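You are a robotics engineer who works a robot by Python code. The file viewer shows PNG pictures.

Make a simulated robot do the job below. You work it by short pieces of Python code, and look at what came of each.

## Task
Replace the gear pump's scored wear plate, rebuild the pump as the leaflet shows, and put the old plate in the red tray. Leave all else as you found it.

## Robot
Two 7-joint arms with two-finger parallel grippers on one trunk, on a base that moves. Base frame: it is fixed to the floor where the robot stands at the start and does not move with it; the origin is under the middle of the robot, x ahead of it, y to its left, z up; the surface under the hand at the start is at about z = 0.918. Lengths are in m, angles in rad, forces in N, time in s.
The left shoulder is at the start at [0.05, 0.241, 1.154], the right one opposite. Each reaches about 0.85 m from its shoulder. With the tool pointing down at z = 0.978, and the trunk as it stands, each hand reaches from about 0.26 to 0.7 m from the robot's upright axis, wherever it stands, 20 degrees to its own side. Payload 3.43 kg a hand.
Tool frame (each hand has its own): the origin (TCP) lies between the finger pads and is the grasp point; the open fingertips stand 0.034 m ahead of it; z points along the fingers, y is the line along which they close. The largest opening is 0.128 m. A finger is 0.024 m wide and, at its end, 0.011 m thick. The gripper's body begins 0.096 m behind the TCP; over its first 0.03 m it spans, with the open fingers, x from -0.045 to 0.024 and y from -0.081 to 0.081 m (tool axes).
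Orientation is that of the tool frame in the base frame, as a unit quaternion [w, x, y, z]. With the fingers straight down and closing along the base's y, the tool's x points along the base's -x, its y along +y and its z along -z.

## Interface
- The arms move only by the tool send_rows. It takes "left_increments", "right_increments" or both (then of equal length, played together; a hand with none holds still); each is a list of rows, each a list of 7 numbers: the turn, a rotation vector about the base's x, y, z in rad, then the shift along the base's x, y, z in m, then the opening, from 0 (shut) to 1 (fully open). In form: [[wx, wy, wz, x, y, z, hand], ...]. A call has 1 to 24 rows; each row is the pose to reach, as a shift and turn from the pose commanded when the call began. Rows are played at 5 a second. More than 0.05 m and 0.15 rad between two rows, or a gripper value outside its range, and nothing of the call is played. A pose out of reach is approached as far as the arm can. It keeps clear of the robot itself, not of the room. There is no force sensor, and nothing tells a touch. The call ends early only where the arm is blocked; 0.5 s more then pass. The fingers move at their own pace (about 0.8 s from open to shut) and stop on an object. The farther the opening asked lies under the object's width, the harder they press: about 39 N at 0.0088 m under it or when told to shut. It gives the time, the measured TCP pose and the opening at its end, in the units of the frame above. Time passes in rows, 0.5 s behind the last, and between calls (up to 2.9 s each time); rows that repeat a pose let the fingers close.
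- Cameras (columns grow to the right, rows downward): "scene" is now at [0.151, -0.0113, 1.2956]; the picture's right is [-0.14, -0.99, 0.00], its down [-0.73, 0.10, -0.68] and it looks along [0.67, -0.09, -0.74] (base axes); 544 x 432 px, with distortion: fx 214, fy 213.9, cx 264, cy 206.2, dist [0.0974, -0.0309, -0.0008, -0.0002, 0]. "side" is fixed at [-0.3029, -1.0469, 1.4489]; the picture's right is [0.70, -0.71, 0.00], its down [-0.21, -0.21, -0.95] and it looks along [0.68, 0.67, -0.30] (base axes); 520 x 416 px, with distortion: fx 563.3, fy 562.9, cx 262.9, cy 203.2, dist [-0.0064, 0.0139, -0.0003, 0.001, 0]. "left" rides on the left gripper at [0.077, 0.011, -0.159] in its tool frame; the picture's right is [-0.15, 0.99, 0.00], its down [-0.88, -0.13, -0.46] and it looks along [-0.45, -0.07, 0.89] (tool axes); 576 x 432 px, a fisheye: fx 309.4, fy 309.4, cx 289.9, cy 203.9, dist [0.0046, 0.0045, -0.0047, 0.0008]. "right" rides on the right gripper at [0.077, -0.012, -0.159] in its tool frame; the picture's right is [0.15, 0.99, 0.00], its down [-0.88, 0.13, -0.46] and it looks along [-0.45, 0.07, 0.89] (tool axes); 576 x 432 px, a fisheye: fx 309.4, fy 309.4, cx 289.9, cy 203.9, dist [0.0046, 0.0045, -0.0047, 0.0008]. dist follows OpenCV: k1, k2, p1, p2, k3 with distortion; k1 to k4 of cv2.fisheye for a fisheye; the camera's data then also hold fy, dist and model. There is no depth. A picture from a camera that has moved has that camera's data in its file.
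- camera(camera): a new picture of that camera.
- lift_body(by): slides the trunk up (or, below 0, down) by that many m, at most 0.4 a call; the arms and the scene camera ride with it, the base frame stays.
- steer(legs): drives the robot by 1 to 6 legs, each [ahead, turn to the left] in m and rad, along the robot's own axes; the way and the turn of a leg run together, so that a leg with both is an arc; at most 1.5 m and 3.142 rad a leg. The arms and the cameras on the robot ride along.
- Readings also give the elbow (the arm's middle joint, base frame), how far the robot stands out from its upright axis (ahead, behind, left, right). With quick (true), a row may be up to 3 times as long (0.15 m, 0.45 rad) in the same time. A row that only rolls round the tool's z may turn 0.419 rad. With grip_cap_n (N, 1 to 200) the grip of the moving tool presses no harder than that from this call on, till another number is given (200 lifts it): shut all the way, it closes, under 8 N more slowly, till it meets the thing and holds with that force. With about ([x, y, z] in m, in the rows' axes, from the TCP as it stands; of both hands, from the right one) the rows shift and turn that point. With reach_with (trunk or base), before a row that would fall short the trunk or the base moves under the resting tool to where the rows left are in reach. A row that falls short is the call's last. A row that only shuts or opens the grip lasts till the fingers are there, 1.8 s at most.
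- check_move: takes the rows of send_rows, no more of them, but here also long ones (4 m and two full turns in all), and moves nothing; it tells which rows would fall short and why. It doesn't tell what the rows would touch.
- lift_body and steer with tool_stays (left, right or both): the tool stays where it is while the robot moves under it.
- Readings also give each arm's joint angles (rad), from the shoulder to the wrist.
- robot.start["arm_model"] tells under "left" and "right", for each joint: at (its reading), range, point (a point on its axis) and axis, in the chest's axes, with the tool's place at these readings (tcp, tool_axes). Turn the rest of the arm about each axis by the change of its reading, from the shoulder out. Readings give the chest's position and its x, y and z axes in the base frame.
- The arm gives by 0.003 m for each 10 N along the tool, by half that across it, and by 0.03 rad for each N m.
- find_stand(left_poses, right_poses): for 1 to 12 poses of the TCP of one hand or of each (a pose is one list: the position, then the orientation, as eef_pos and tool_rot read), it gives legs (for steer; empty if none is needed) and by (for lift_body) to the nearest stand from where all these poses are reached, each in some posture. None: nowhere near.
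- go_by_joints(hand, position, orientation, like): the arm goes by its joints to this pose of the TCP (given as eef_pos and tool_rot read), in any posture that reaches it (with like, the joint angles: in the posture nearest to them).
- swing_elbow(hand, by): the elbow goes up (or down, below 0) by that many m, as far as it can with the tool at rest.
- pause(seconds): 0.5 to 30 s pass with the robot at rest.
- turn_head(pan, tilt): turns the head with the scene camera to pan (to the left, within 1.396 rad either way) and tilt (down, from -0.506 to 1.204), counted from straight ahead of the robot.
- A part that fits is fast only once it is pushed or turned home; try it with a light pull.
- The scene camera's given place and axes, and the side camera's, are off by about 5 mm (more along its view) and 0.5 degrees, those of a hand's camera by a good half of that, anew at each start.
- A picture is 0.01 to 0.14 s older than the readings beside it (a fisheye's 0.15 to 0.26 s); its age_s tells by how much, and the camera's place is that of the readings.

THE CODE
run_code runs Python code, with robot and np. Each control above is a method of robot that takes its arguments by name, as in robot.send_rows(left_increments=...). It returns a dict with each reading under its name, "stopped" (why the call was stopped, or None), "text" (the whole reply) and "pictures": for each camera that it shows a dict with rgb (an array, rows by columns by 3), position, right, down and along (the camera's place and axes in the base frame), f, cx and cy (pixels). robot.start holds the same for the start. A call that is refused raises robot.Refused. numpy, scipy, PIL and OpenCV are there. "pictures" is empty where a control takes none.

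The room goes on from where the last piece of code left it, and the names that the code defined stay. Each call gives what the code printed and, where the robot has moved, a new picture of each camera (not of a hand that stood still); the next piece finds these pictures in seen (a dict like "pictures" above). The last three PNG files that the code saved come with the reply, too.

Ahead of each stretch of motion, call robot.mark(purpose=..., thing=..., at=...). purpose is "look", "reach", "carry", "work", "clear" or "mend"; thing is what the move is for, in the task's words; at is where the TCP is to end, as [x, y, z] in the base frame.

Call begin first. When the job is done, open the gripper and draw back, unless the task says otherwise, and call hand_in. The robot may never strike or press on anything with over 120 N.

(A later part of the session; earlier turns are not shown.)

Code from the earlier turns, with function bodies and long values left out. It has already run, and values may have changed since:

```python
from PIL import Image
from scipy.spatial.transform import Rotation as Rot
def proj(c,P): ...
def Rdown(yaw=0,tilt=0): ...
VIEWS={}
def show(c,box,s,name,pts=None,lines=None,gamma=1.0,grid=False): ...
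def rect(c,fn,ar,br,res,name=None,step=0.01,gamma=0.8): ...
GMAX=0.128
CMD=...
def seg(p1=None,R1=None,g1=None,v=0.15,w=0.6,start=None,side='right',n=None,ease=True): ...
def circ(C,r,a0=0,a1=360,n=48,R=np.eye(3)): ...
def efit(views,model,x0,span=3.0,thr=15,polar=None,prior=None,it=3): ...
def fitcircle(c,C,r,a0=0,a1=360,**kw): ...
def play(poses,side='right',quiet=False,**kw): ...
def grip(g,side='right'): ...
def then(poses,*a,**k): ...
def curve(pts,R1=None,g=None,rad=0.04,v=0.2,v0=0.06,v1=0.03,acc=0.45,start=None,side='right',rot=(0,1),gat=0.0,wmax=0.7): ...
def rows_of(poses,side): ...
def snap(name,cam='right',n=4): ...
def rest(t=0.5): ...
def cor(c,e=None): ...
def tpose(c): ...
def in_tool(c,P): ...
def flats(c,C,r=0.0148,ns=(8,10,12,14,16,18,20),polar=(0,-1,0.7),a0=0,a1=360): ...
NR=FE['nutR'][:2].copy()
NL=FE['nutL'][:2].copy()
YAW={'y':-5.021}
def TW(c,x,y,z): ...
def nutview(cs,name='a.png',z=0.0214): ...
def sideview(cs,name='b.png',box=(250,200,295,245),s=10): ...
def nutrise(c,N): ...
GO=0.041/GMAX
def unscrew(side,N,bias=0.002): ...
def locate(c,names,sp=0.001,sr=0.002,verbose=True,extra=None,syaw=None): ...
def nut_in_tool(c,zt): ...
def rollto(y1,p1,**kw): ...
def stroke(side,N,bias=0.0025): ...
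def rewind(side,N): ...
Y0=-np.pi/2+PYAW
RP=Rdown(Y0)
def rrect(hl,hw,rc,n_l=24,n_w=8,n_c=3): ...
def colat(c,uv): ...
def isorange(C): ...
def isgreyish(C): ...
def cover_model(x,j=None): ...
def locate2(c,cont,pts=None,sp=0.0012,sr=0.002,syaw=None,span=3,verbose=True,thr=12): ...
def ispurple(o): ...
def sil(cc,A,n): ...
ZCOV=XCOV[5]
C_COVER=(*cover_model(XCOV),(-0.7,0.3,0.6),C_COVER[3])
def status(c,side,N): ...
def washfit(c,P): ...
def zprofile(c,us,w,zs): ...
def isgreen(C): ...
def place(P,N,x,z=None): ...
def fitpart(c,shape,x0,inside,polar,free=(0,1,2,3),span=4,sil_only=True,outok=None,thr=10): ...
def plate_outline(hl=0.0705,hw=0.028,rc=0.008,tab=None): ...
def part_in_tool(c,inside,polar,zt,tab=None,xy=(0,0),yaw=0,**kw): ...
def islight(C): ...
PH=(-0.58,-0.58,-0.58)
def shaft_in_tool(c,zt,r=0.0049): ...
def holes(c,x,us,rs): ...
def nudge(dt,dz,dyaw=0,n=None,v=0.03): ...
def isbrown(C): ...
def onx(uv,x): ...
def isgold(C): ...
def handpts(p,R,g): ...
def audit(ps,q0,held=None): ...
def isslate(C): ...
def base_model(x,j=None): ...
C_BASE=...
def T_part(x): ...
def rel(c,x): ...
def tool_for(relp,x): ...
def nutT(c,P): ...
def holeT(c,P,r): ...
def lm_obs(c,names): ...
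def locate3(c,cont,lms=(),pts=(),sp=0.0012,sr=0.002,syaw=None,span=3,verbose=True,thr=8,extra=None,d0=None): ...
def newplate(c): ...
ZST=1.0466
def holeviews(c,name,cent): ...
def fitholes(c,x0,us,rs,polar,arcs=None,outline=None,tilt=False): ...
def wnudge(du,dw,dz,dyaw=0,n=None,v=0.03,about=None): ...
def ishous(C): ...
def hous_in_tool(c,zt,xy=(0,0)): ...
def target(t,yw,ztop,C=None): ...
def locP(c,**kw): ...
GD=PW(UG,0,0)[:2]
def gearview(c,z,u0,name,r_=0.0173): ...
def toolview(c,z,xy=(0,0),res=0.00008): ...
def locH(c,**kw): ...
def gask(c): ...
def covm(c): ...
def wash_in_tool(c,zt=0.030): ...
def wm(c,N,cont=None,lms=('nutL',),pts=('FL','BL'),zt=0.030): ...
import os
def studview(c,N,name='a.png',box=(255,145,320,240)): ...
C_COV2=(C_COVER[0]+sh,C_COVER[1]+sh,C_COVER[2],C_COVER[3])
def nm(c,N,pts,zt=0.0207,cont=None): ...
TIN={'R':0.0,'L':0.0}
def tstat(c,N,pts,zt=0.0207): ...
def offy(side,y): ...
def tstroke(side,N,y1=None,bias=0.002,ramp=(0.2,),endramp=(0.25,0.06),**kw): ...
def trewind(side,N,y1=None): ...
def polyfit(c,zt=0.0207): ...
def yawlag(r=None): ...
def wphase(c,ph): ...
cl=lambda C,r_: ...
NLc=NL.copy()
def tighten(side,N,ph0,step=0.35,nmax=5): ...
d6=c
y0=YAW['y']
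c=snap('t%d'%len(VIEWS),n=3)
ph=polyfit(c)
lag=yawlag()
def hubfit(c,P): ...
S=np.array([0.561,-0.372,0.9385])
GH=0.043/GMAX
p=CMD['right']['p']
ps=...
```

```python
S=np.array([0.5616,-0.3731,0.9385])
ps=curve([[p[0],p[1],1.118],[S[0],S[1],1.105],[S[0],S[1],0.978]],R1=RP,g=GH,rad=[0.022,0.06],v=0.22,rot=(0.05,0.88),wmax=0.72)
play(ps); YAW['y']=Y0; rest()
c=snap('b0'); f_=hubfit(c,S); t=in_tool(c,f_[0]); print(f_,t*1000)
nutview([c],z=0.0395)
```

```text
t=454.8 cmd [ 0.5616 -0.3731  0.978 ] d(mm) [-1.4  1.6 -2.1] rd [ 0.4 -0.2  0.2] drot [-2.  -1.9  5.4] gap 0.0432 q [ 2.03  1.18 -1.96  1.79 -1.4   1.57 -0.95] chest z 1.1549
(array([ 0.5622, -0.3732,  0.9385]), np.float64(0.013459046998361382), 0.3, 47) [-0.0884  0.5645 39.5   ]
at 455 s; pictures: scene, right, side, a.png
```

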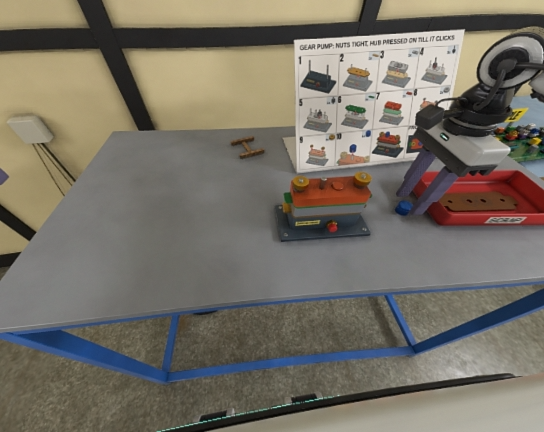

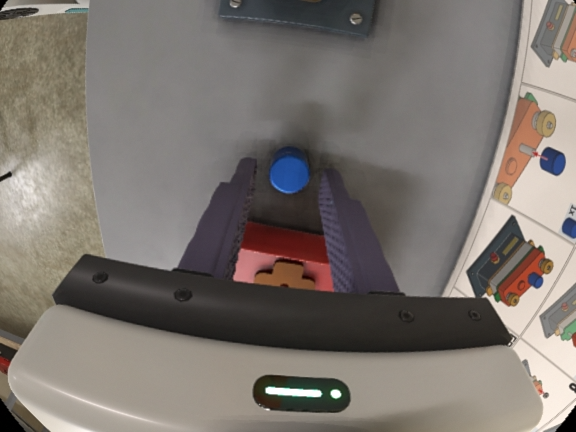

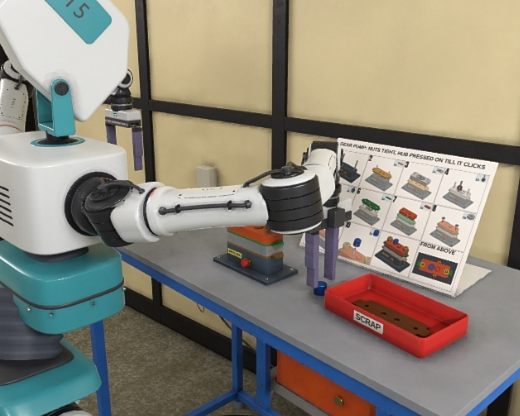

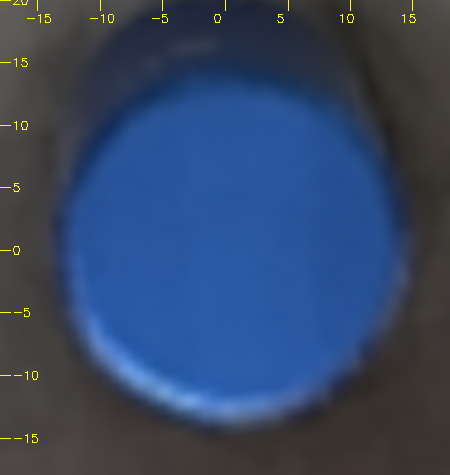

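```python
ps=nudge((-0.0001,0.0004),0.9535-CMD['right']['p'][2],0,n=5)
ps=ps+[(ps[-1][0],ps[-1][1],0)]
play(ps); rest()
c=snap('b1'); p_,R_=tpose(c); f_=hubfit(c,p_+R_@np.array([0,0,0.015])); print(f_,in_tool(c,f_[0])*1000)
# height of the hub from several views
vs=[VIEWS[k] for k in ('b0','e9','e8','w12','e1','r0','r3')]
x=efit(vs,lambda x:circ([x[0],x[1],x[2]],x[3]),[0.562,-0.3733,0.9385,0.0135],polar=(0.3,-0.3,-1),span=3); print(x,efit.rms,efit.n)
for k in ('v5','v6','v7'):
    v=VIEWS[k]; p_,R_=tpose(v); f_=hubfit(v,p_+R_@np.array([0,0,0.0133])); print(k,in_tool(v,f_[0])*1000,f_[1:])
Image.fromarray(np.hstack([rect(c_,lambda a,b:TW(c_,b,a,z_),(-0.02,0.02),(0.03,-0.018),0.00008,step=0.005,gamma=0.6) for c_,z_ in ((VIEWS['b0'],0.060),(c,0.0355),(c,0.015))])).save('a.png')
```

```text
t=457.4 cmd [ 0.562  -0.3732  0.9535] d(mm) [-1.2  1.1 -0.8] rd [-0.6 -0.7 -0.3] drot [-2.9 -2.7  3.2] gap 0.0269 q [ 1.98  1.18 -1.98  1.8  -1.43  1.52 -0.94] chest z 1.1549
(array([ 0.562 , -0.3732,  0.9385]), np.float64(0.013145152092464385), 0.35, 46) [ 0.0407 -0.0073 15.    ]
[ 0.5618 -0.373   0.9387  0.0137] 0.5815221826576136 328
v5 [-1.1294  0.0272 13.3   ] (np.float64(0.013184545232037657), 0.43, 39)
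v6 [-1.0832 -0.0065 13.3   ] (np.float64(0.013184584018330846), 0.44, 41)
v7 [-0.937  -0.0295 13.3   ] (np.float64(0.01316659620558495), 0.35, 46)
at 458 s; pictures: scene, right, side, a.png
```

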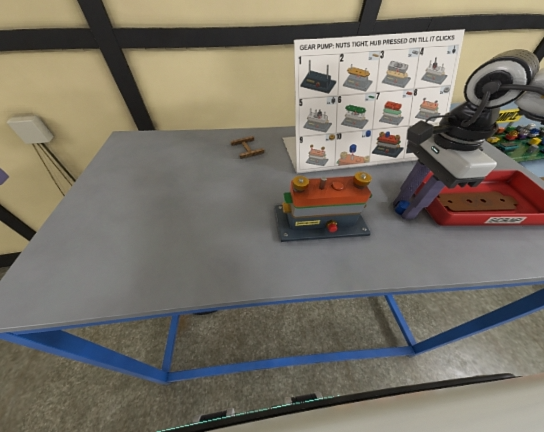

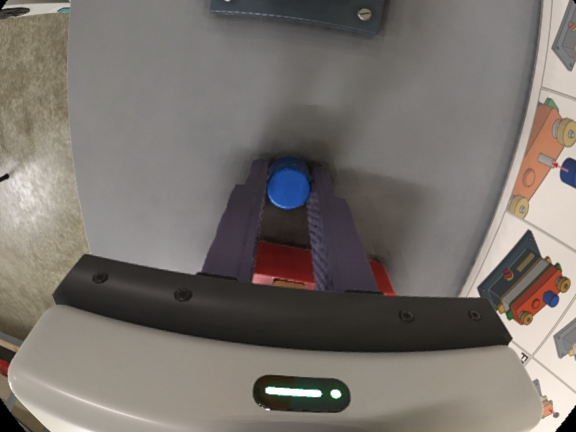

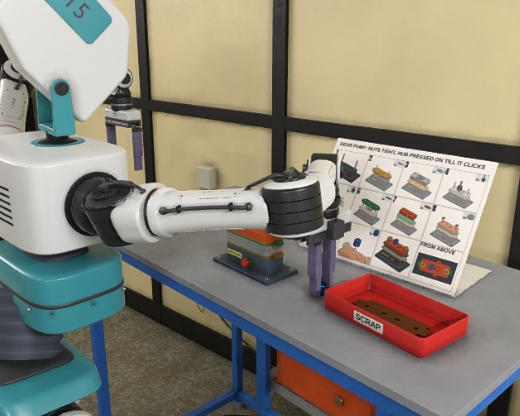

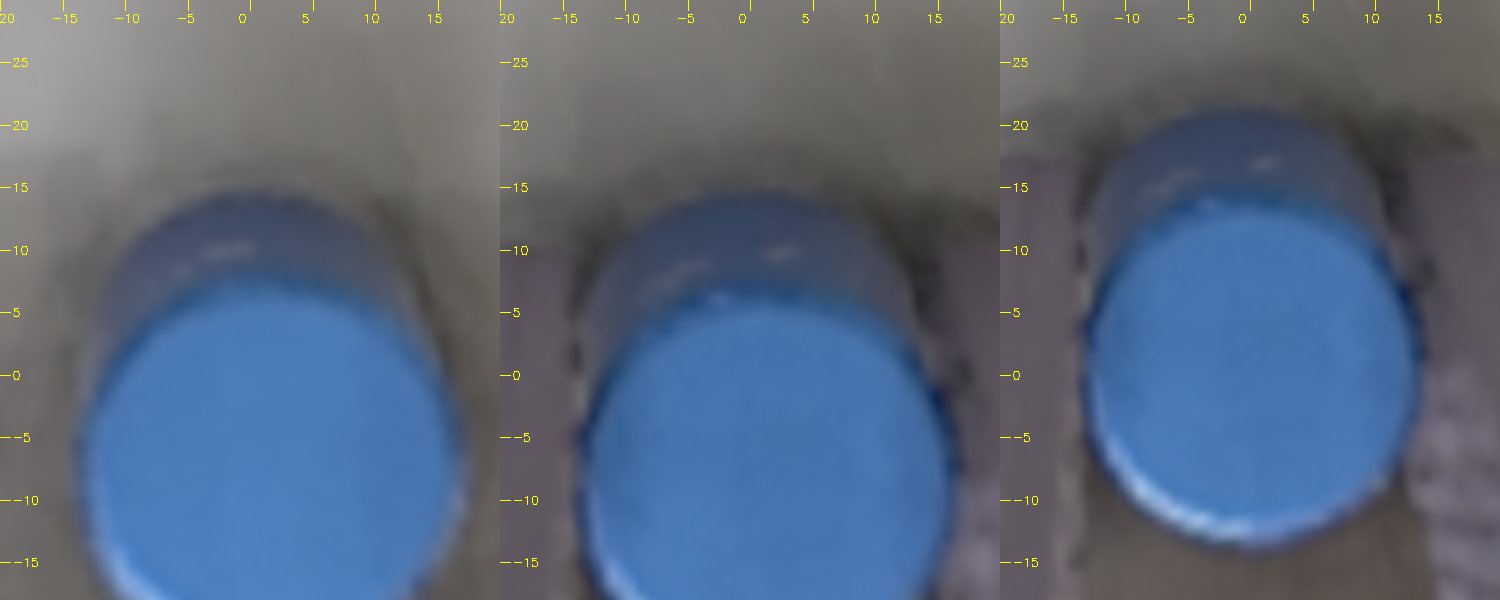

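```python
def shafttop(c):
    f_=fitcircle(c,np.r_[GD[:2],1.044],0.0047,thr=5,polar=PH,prior=lambda x:[(x[2]-0.0047)/0.0003]); return f_
for k in ('k0','k1','k10','k11','w7','w8','w9','w13','w14','l1','l2','l3'):
    v=VIEWS[k]; 
    if 'pose' not in v: print(k,'no pose'); continue
    f_=shafttop(v); print(k,((f_[0][:2]-GD[:2])*1000).round(2),'r %.2f'%(f_[1]*1000),f_[2:])
v=VIEWS['v5']; d=locate3(v,[C_BASE,C_COVER],lms=(),pts=('FL','BL')); p_,R_=tpose(v); f_=hubfit(v,p_+R_@np.array([0,0,0.0133])); print('v5 hub - GD',((f_[0]-np.r_[GD[:2],1.051])*1000).round(2))
d=locate3(v,[C_BASE],lms=(),pts=('FL','BL')); p_,R_=tpose(v); f_=hubfit(v,p_+R_@np.array([0,0,0.0133])); print('v5 hub - GD',((f_[0]-np.r_[GD[:2],1.051])*1000).round(2))
for k in ('v3','v4'):
    v=VIEWS[k]; print(k,v.get('cmd',[None])[0],v['rd']['right_finger_gap'])
```

```text
k0 [-0.01  0.06] r 4.63 (0.56, 47)
k1 [0.99 0.1 ] r 4.72 (0.52, 47)
k10 [0.13 0.1 ] r 4.80 (0.35, 38)
k11 [0.06 0.49] r 4.72 (0.56, 42)
w7 [-0.44 -0.18] r 4.19 (0.31, 49)
w8 [-0.44 -0.9 ] r 4.07 (0.4, 49)
w9 [-0.49 -0.78] r 3.98 (0.37, 49)
w13 [ 0.18 -0.28] r 4.90 (0.25, 49)
w14 [ 0.15 -0.24] r 4.76 (0.34, 47)
l1 [-0.26  0.69] r 4.72 (0.52, 48)
l2 [0.27 0.32] r 4.89 (0.35, 49)
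l3 [0.28 0.32] r 4.99 (0.27, 49)
pose-cmd [ 0.9 -0.2  0.1 -0.7  0.3 -0.9] sd [0.1 0.3 0.4 1.9 1.2 1.3] n [24, 24] res [ 0.2 -0.2 -0.3  0.1]
v5 hub - GD [-0.09 -1.52 -0.21]
pose-cmd [ 0.7 -0.3 -0.9 -0.3 -0.3 -2.2] sd [0.3 0.3 0.6 2.  2.  1.7] n [24] res [ 0.1 -0.1 -0.1  0.1]
v5 hub - GD [-0.28 -1.56 -1.17]
v3 [ 0.5594 -0.1643  1.095 ] 0.05
v4 [ 0.5584 -0.1619  1.064 ] 0.05
at 458 s; pictures: none, as the robot has not moved
```

```python
for k in ('v3','v4'):
    v=VIEWS[k]; d=locate3(v,[C_BASE,C_COVER],lms=(),pts=('FL','BL'))
    f_=hubfit(v,np.r_[GD[:2]+[0,-0.0015],1.051]); cc=cor(v); dd=f_[0]-cc['position']; tt=np.dot(GD[:2]-cc['position'][:2],dd[:2])/np.dot(dd[:2],dd[:2]); P=cc['position']+tt*dd
    print(k,((f_[0]-np.r_[GD[:2],1.051])*1000).round(2),f_[1:],'on axis z %.4f'%P[2],'r %.2f'%(f_[1]*tt*1000))
ims=[]
for k in ('v3','v4','v5'):
    v=VIEWS[k]; cc=cor(v); cl=lambda C,r_:proj(cc,circ(np.array(C),r_,n=40)[0][list(range(40))+[0]])
    u_,v_=proj(cc,np.r_[GD[:2],1.048]).round().astype(int)
    show(v,(u_-32,v_-42,u_+32,v_+32),9,'t1.png',gamma=0.6,lines=[cl(np.r_[GD[:2],1.054],0.013),cl(np.r_[GD[:2],1.030],0.014)]); ims.append(np.array(Image.open('t1.png')))
os.remove('t1.png'); Image.fromarray(np.hstack(ims)).save('a.png')
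ims=[]
for k in ('b0','e9','e1'):
    v=VIEWS[k]; cc=cor(v); H=np.array([0.562,-0.3722]); cl=lambda C,r_:proj(cc,circ(np.array(C),r_,n=40)[0][list(range(40))+[0]])
    u_,v_=proj(cc,np.r_[H,0.932]).round().astype(int)
    show(v,(u_-32,v_-37,u_+32,v_+37),9,'t1.png',gamma=0.6,lines=[cl(np.r_[H,0.942],0.013),cl(np.r_[H,0.918],0.014)]); ims.append(np.array(Image.open('t1.png')))
os.remove('t1.png'); Image.fromarray(np.hstack(ims)).save('b.png')
```

```text
pose-cmd [ 0.8 -0.9  0.6 -0.9 -0.1  0.3] sd [0.1 0.3 0.4 1.9 1.1 1. ] n [27, 47] res [ 0.  0. -0. -0.]
v3 [ 0.08 -0.82  0.  ] (np.float64(0.013808943373530638), 0.39, 48) on axis z 1.0532 r 13.66
pose-cmd [ 0.7 -0.2  1.  -1.1 -0.9  0.1] sd [0.1 0.3 0.3 2.  1.2 1.1] n [22, 39] res [0.1 0.  0.  0.1]
v4 [ 0.19 -1.38  0.  ] (np.float64(0.013539546160063101), 0.54, 47) on axis z 1.0540 r 13.30
at 458 s; pictures: a.png, b.png
```

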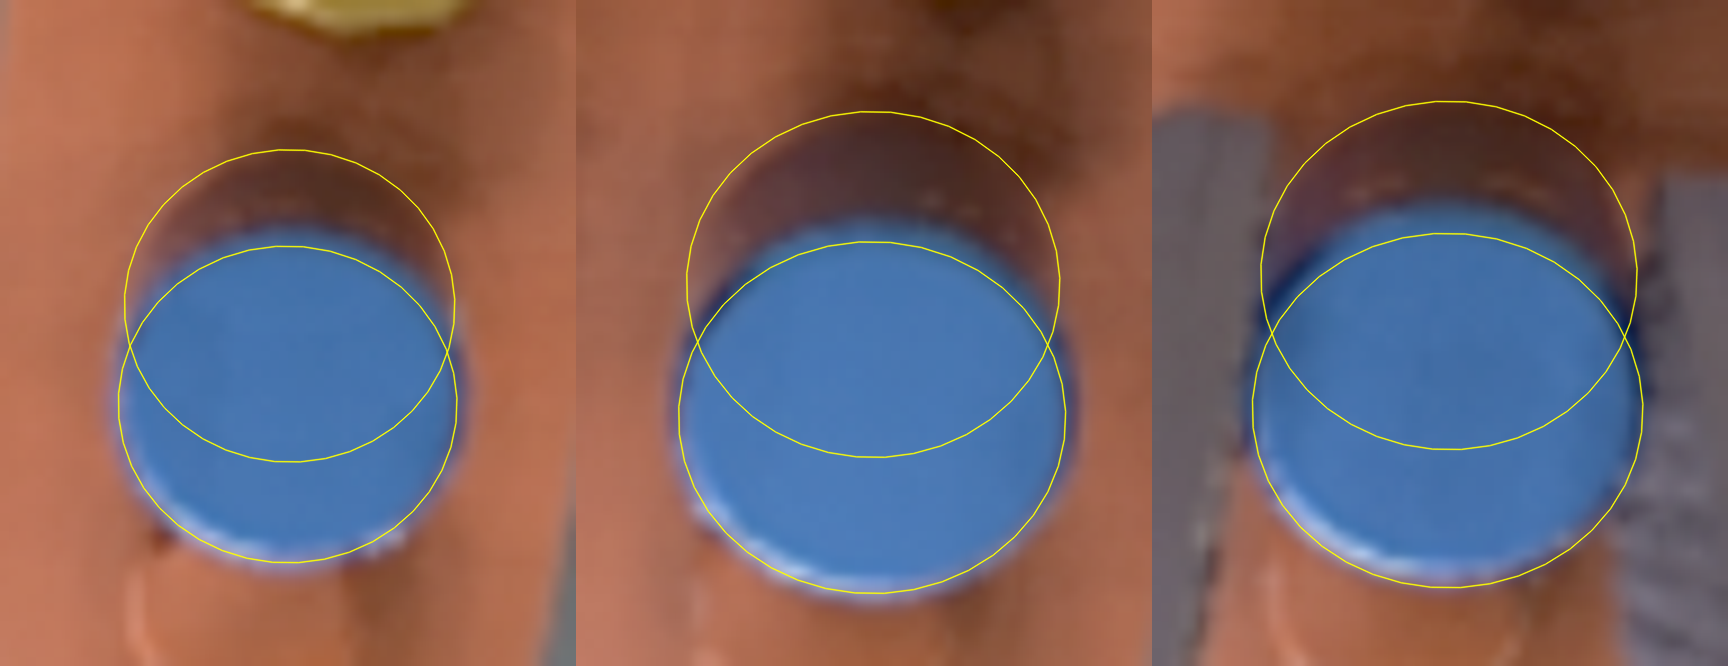

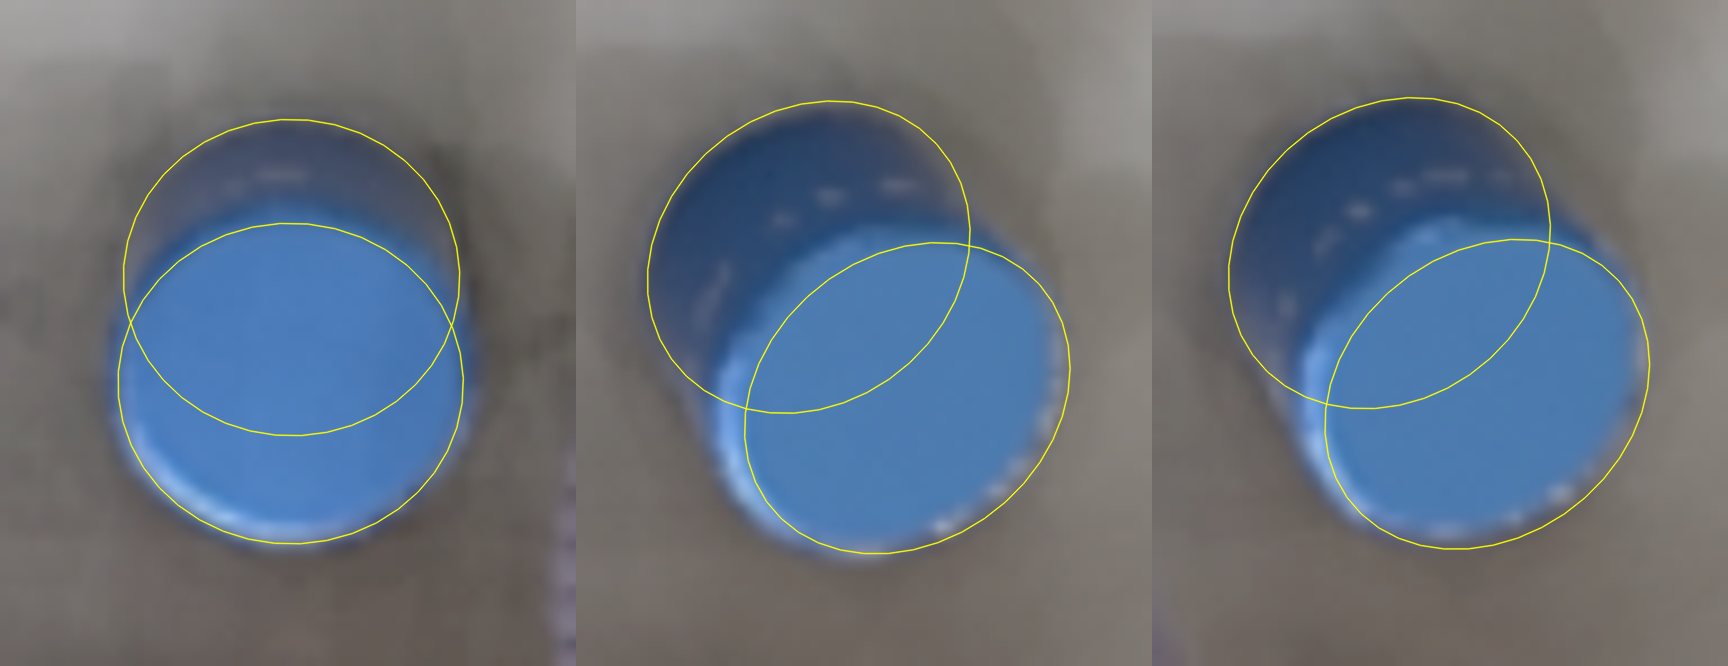

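```python
tH=np.array([0.0011,0.0,0.0355]); GDc=GD[:2]+np.array([0.0001,0.0])
pT=np.r_[GDc,1.044+0.0045]-RP@tH+[0,0.0005,0]; print(pT)
robot.mark(purpose='carry',thing='hub',at=[pT[0],pT[1],1.066])
p=CMD['right']['p']
ps=curve([[p[0],p[1],1.112],[pT[0],pT[1],1.114],pT],R1=RP,rad=[0.05,0.022],v=0.2,v1=0.02)
print([np.round(q[0],3).tolist() for q in ps])
play(ps); rest()
c=snap('b2')
def hm(c):
    d=locate3(c,[C_BASE,C_COV2],lms=(),pts=('FL','BL')); p_,R_=tpose(c); f_=hubfit(c,p_+R_@np.array([0,0,0.015])); t=in_tool(c,f_[0])
    P=p_+R_@np.array([t[0]+0.0011,t[1],0.0355]); print('fit in tool',(t*1000).round(2),'r %.2f'%(f_[1]*1000),'bottom - shaft top',((P-np.r_[GDc,1.044])*1000).round(2),'hand z %.4f'%p_[2],'rd z %.4f'%c['rd']['right_eef_pos'][2]); return P-np.r_[GDc,1.044]
e=hm(c)
cc=cor(c); cl=lambda C,r_:proj(cc,circ(np.array(C),r_,n=40)[0][list(range(40))+[0]])
show(c,(220,40,380,280),4.5,'a.png',gamma=0.8,lines=[cl(np.r_[NL,ZST],0.003),cl(np.r_[NL,1.0416],0.015),cl(np.r_[NR,ZST],0.003),cl(np.r_[GDc,ZCOV],0.005)],pts=np.vstack([x[1] for x in locate3.E]))
```

```text
[ 0.5594 -0.1623  1.084 ]
[[0.562, -0.373, 0.973], [0.562, -0.373, 1.007], [0.562, -0.373, 1.045], [0.562, -0.37, 1.083], [0.562, -0.345, 1.109], [0.561, -0.308, 1.113], [0.561, -0.27, 1.113], [0.56, -0.232, 1.113], [0.56, -0.196, 1.114], [0.559, -0.169, 1.109], [0.559, -0.162, 1.093], [0.559, -0.162, 1.084]]
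t=460.7 cmd [ 0.5594 -0.1623  1.084 ] d(mm) [ 0.5  0.1 -1.2] rd [-0.5 -0.3  0.1] drot [ 1.2 -0.   4.6] gap 0.0269 q [ 2.16  0.64 -1.81  1.72 -1.09  1.63 -0.49] chest z 1.1536
pose-cmd [ 0.  -0.8 -0.1 -0.4  2.5  0.8] sd [0.2 0.3 0.4 1.9 1.3 1.3] n [26, 25] res [ 0.   0.1 -0.1 -0.2]
fit in tool [-0.02  0.05 15.  ] r 13.22 bottom - shaft top [-0.01 -0.33  4.37] hand z 1.0839 rd z 1.0844
at 461 s; pictures: scene, right, side, a.png
```

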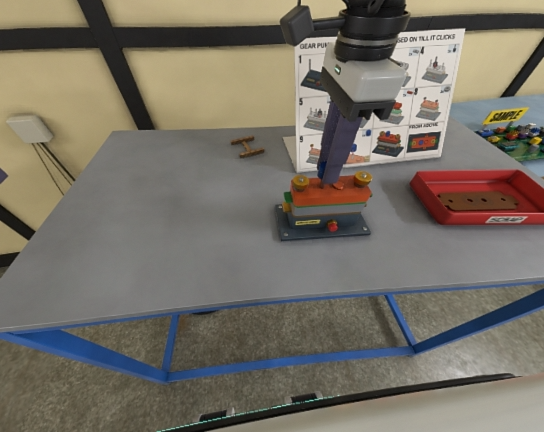

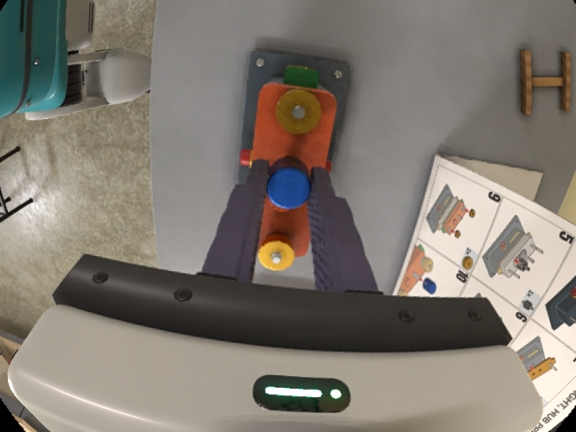

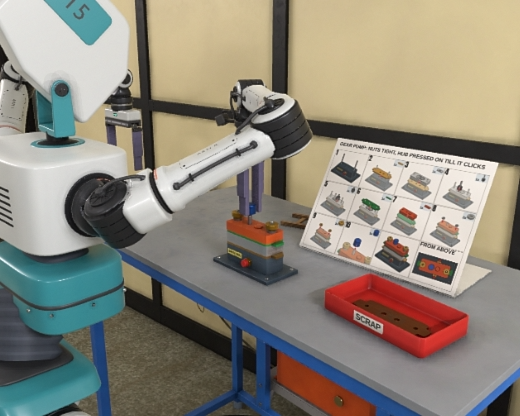

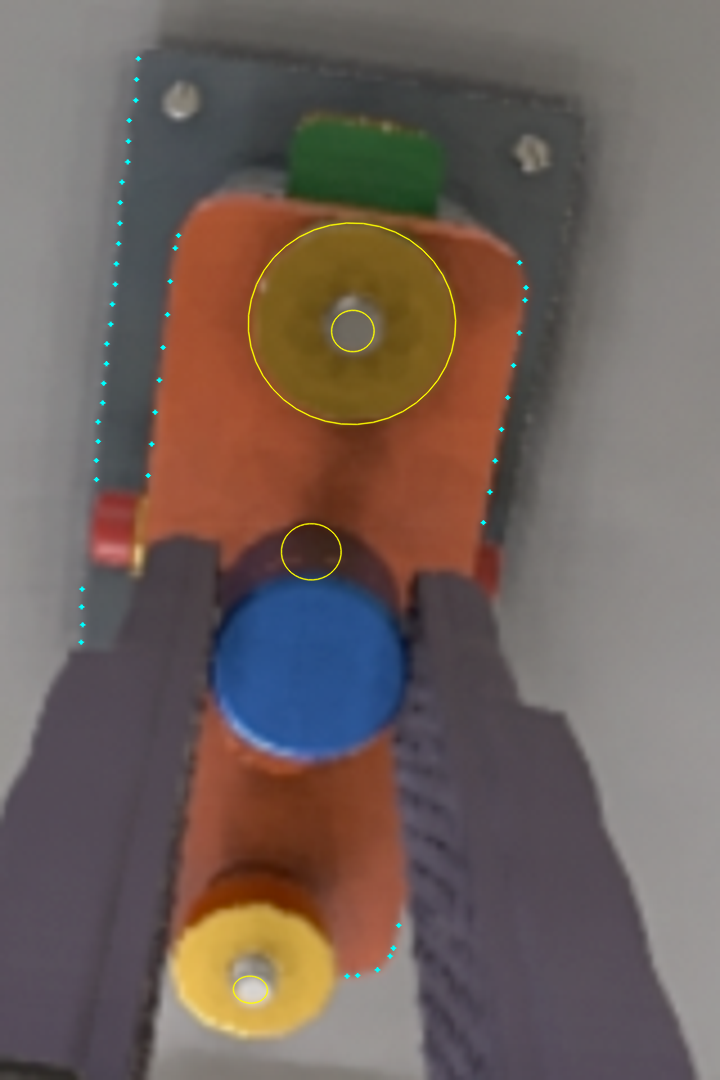

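```python
p=CMD['right']['p']
play(seg(p+[0,0.0002,-0.011],n=5,ease=False)); rest()
c=snap('b3'); e=hm(c)
```

```text
t=462.4 cmd [ 0.5594 -0.1621  1.073 ] d(mm) [-0.9  0.1  0.6] rd [-0.3 -0.6  1.2] drot [0.6 2.3 3.7] gap 0.0269 q [ 2.14  0.65 -1.82  1.74 -1.11  1.61 -0.48] chest z 1.1536
pose-cmd [-0.3 -0.5  0.4 -0.7  2.7 -1.1] sd [0.2 0.3 0.4 1.9 1.4 1.3] n [25, 25] res [ 0.3 -0.1 -0.3  0.1]
fit in tool [ 0.31 -0.08 15.  ] r 13.46 bottom - shaft top [-0.47  0.45 -6.06] hand z 1.0734 rd z 1.0742
at 463 s; pictures: scene, right, side
```

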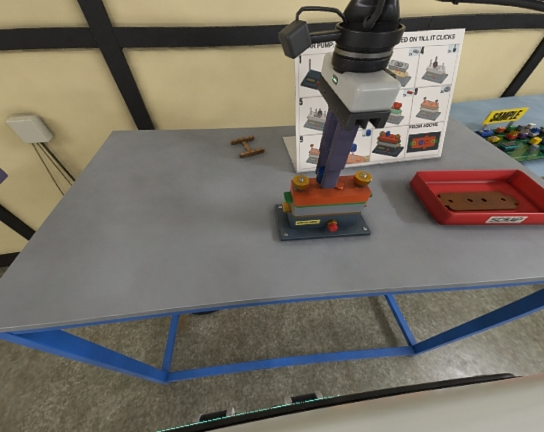

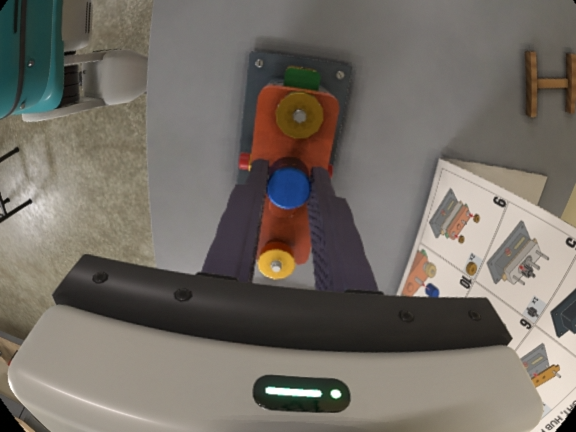

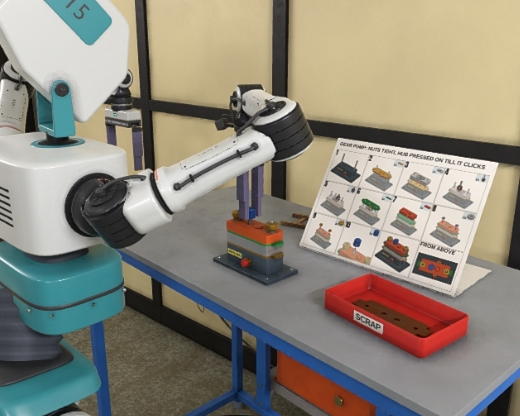

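```python
robot.mark(purpose='work',thing='hub',at=[0.5594,-0.1621,1.0658])
p=CMD['right']['p']
play(seg([p[0],p[1]-0.0002,1.058],n=6,ease=False)); rest()
c=snap('b4'); e=hm(c)
nutview([VIEWS['b2'],VIEWS['b3'],c],z=0.015)
```

```text
t=464.3 cmd [ 0.5594 -0.1623  1.058 ] d(mm) [-0.8  0.5  7.5] rd [-0.9 -0.2  8.5] drot [ 0.1 -3.5  1.8] gap 0.0269 q [ 2.13  0.65 -1.82  1.75 -1.13  1.59 -0.47] chest z 1.1539
pose-cmd [-0.  -0.5  7.9 -0.5 -0.9 -1.8] sd [0.1 0.3 0.4 1.9 1.2 1.3] n [24, 25] res [0. 0. 0. 0.]
fit in tool [ 0.16  0.01 15.  ] r 13.38 bottom - shaft top [  0.04   0.14 -13.57] hand z 1.0659 rd z 1.0665
at 465 s; pictures: scene, right, side, a.png
```

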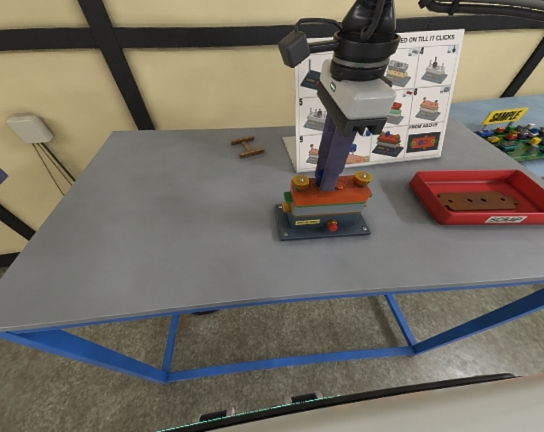

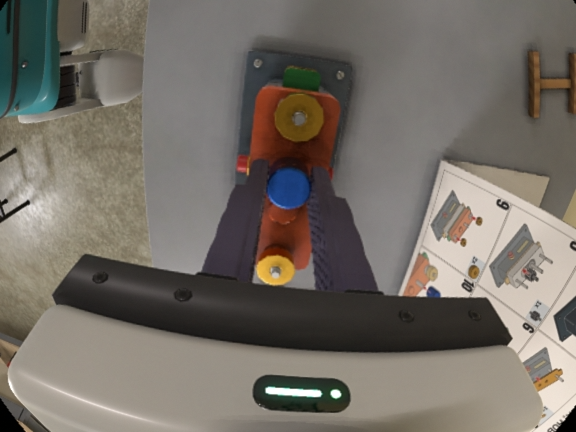

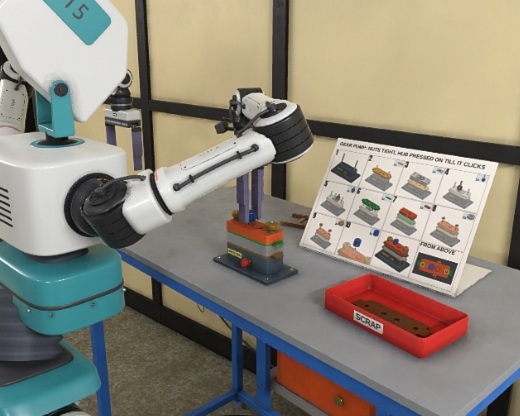

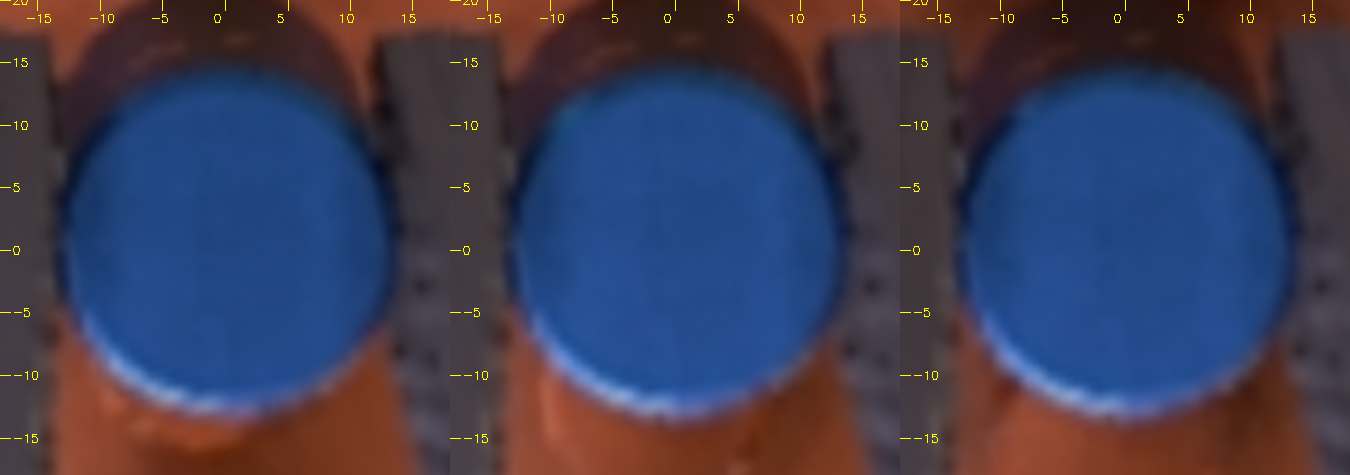

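```python
p=CMD['right']['p']
play(seg([p[0],p[1],1.0535],n=3,ease=False))
c=snap('b5'); e=hm(c)
nutview([VIEWS['b4'],c],z=0.015)
```

```text
t=465.7 cmd [ 0.5594 -0.1623  1.0535] d(mm) [ 0.3  1.4 11.4] rd [ 0.8 -0.3 12.2] drot [ 4.7 -6.2  4.4] gap 0.0271 q [ 2.12  0.65 -1.82  1.75 -1.13  1.59 -0.47] chest z 1.154
pose-cmd [ 0.1  0.  11.8 -0.3 -1.2 -0.6] sd [0.1 0.3 0.4 1.9 1.3 1.2] n [24, 26] res [ 0.3  0.  -0.2 -0.1]
fit in tool [-0.16  0.04 15.  ] r 13.39 bottom - shaft top [  0.21   0.34 -14.2 ] hand z 1.0653 rd z 1.0657
at 466 s; pictures: scene, side, a.png
```

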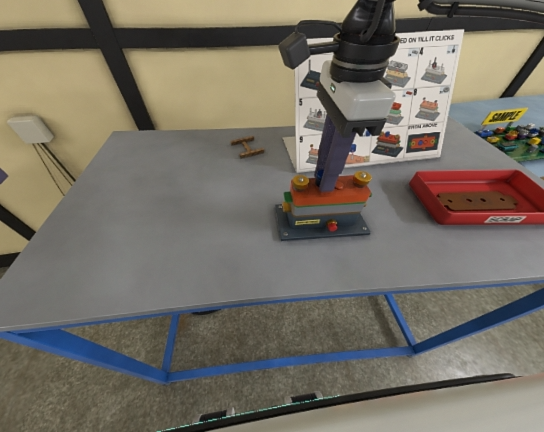

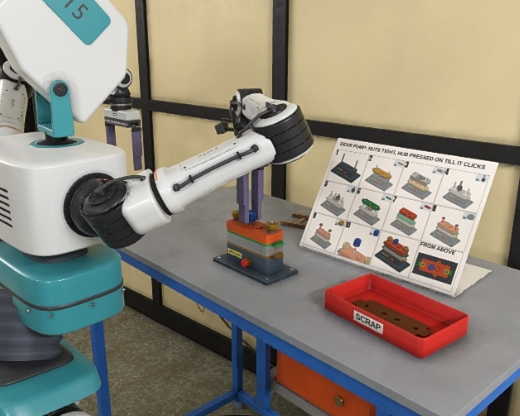

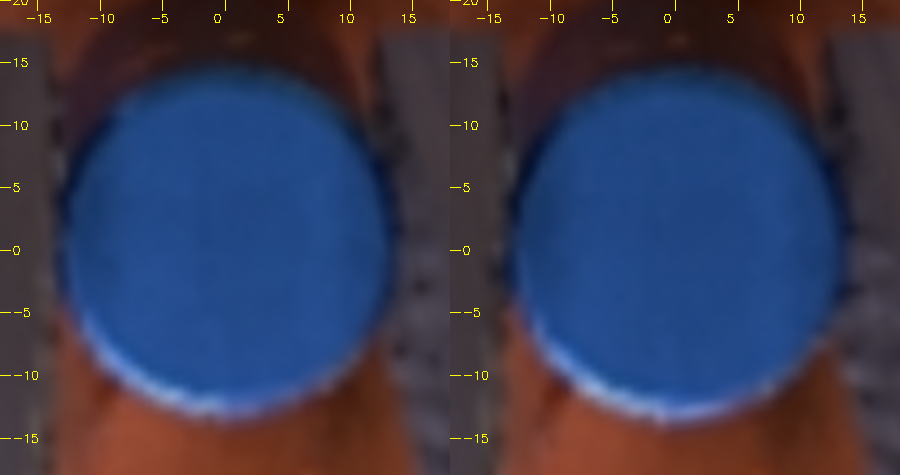

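```python
p=CMD['right']['p']
ps=seg([p[0],p[1],1.0650],n=3,ease=False); ps=then(ps,[p[0],p[1],1.0683],n=3,ease=False)
play(ps); rest()
c=snap('b6'); e=hm(c)
nutview([VIEWS['b5'],c],z=0.015)
```

```text
t=467.0 cmd [ 0.5594 -0.1623  1.0683] d(mm) [ 0.8  1.1 -3.1] rd [ 1.3 -0.2 -2.3] drot [1.  1.2 4.3] gap 0.027 q [ 2.12  0.65 -1.82  1.75 -1.12  1.6  -0.47] chest z 1.1532
pose-cmd [ 0.3  0.1 -2.9 -0.5  3.2  0.2] sd [0.1 0.3 0.5 1.9 1.5 1.2] n [24, 25] res [ 0.2  0.  -0.4 -0. ]
fit in tool [-0.55  0.06 15.  ] r 13.50 bottom - shaft top [  0.21   0.06 -14.15] hand z 1.0654 rd z 1.0660
at 468 s; pictures: scene, side, a.png
```

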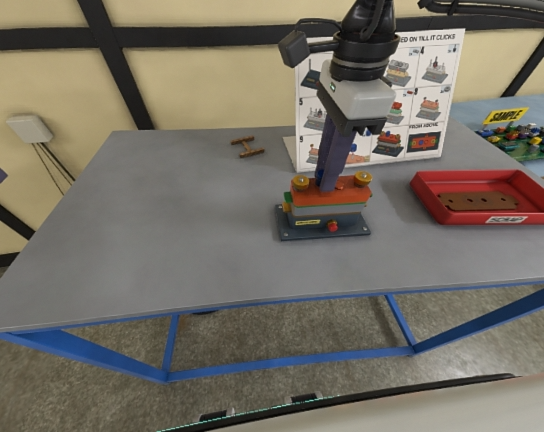

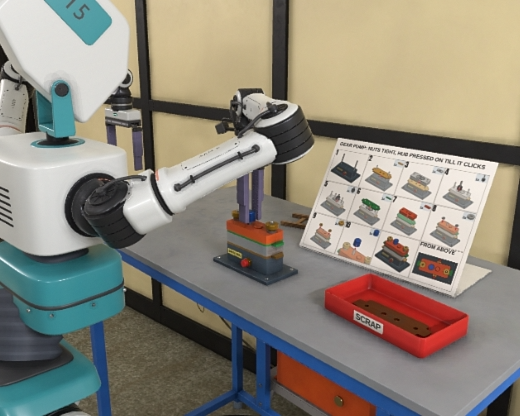

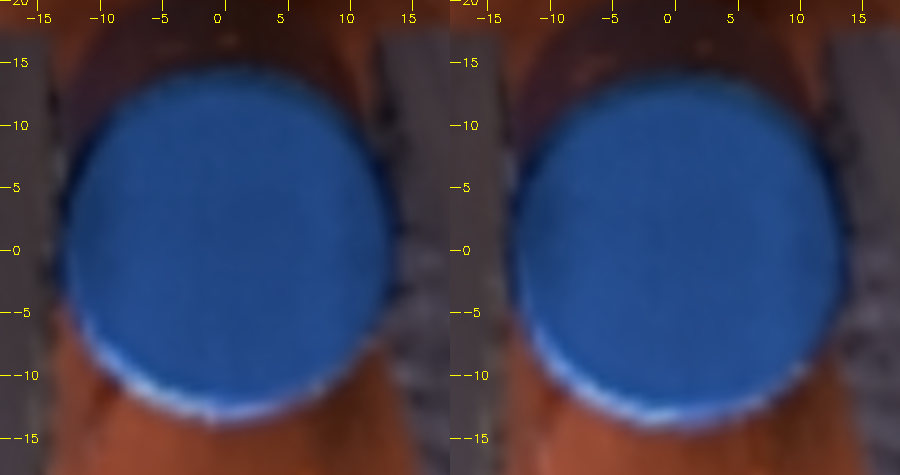

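```python
robot.mark(purpose='clear',thing='hub',at=[0.46,-0.33,1.16])
play(grip(0.05/GMAX),quiet=True)
cH=snap('b7',n=4)
p=CMD['right']['p']
ps=curve([[p[0],p[1],1.14],[0.46,-0.33,1.16]],R1=RP,g=1.0,rad=[0.035],v=0.22,gat=0.25)
play(ps); rest()
c=snap('z0'); s_=snap('sz','scene',n=6); d_=snap('dz','side',n=6)
for v,C_ in ((VIEWS['v4'],C_COVER),(cH,C_COV2)):
    d=locate3(v,[C_BASE,C_],lms=(),pts=('FL','BL'))
    f_=hubfit(v,np.r_[GD[:2]+[0,-0.0015],1.051]); cc=cor(v); dd=f_[0]-cc['position']; tt=np.dot(GD[:2]-cc['position'][:2],dd[:2])/np.dot(dd[:2],dd[:2]); P=cc['position']+tt*dd
    print('hub',((f_[0]-np.r_[GD[:2],1.051])*1000).round(2),f_[1:],'on axis z %.4f'%P[2])
show(VIEWS['v4'],(210,40,380,290),4,'t1.png',gamma=0.8); show(cH,(210,40,380,290),4,'t2.png',gamma=0.8)
im=np.hstack([np.array(Image.open(f)) for f in('t1.png','t2.png')]); os.remove('t1.png'); os.remove('t2.png'); Image.fromarray(im).save('a.png')
sideview([VIEWS['d2'],d_],'b.png',box=(205,190,315,295),s=8)
sideview([VIEWS['s2'],s_],'c.png',box=(265,155,385,250),s=7)
```

```text
t=470.3 cmd [ 0.46 -0.33  1.16] d(mm) [-1.3  0.3  0.3] rd [-0.8  0.2  0.3] drot [-0.5 -0.9  3.3] gap 0.1281 q [ 2.4   1.16 -1.72  1.91 -1.03  2.02 -0.68] chest z 1.1549
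pose-cmd [ 0.7 -0.2  1.  -1.1 -0.9  0.1] sd [0.1 0.3 0.3 2.  1.2 1.1] n [22, 39] res [0.1 0.  0.  0.1]
hub [ 0.19 -1.38  0.  ] (np.float64(0.013539546160063101), 0.54, 47) on axis z 1.0540
pose-cmd [ 1.4  0.2  0.5 -0.5  1.4  0.1] sd [0.1 0.3 0.4 1.9 1.3 1.1] n [22, 39] res [ 0.1  0.  -0.2 -0. ]
hub [ 0.01 -0.47  0.  ] (np.float64(0.013546527545918076), 0.52, 48) on axis z 1.0521
at 471 s; pictures: scene, right, side, a.png, b.png, c.png
```

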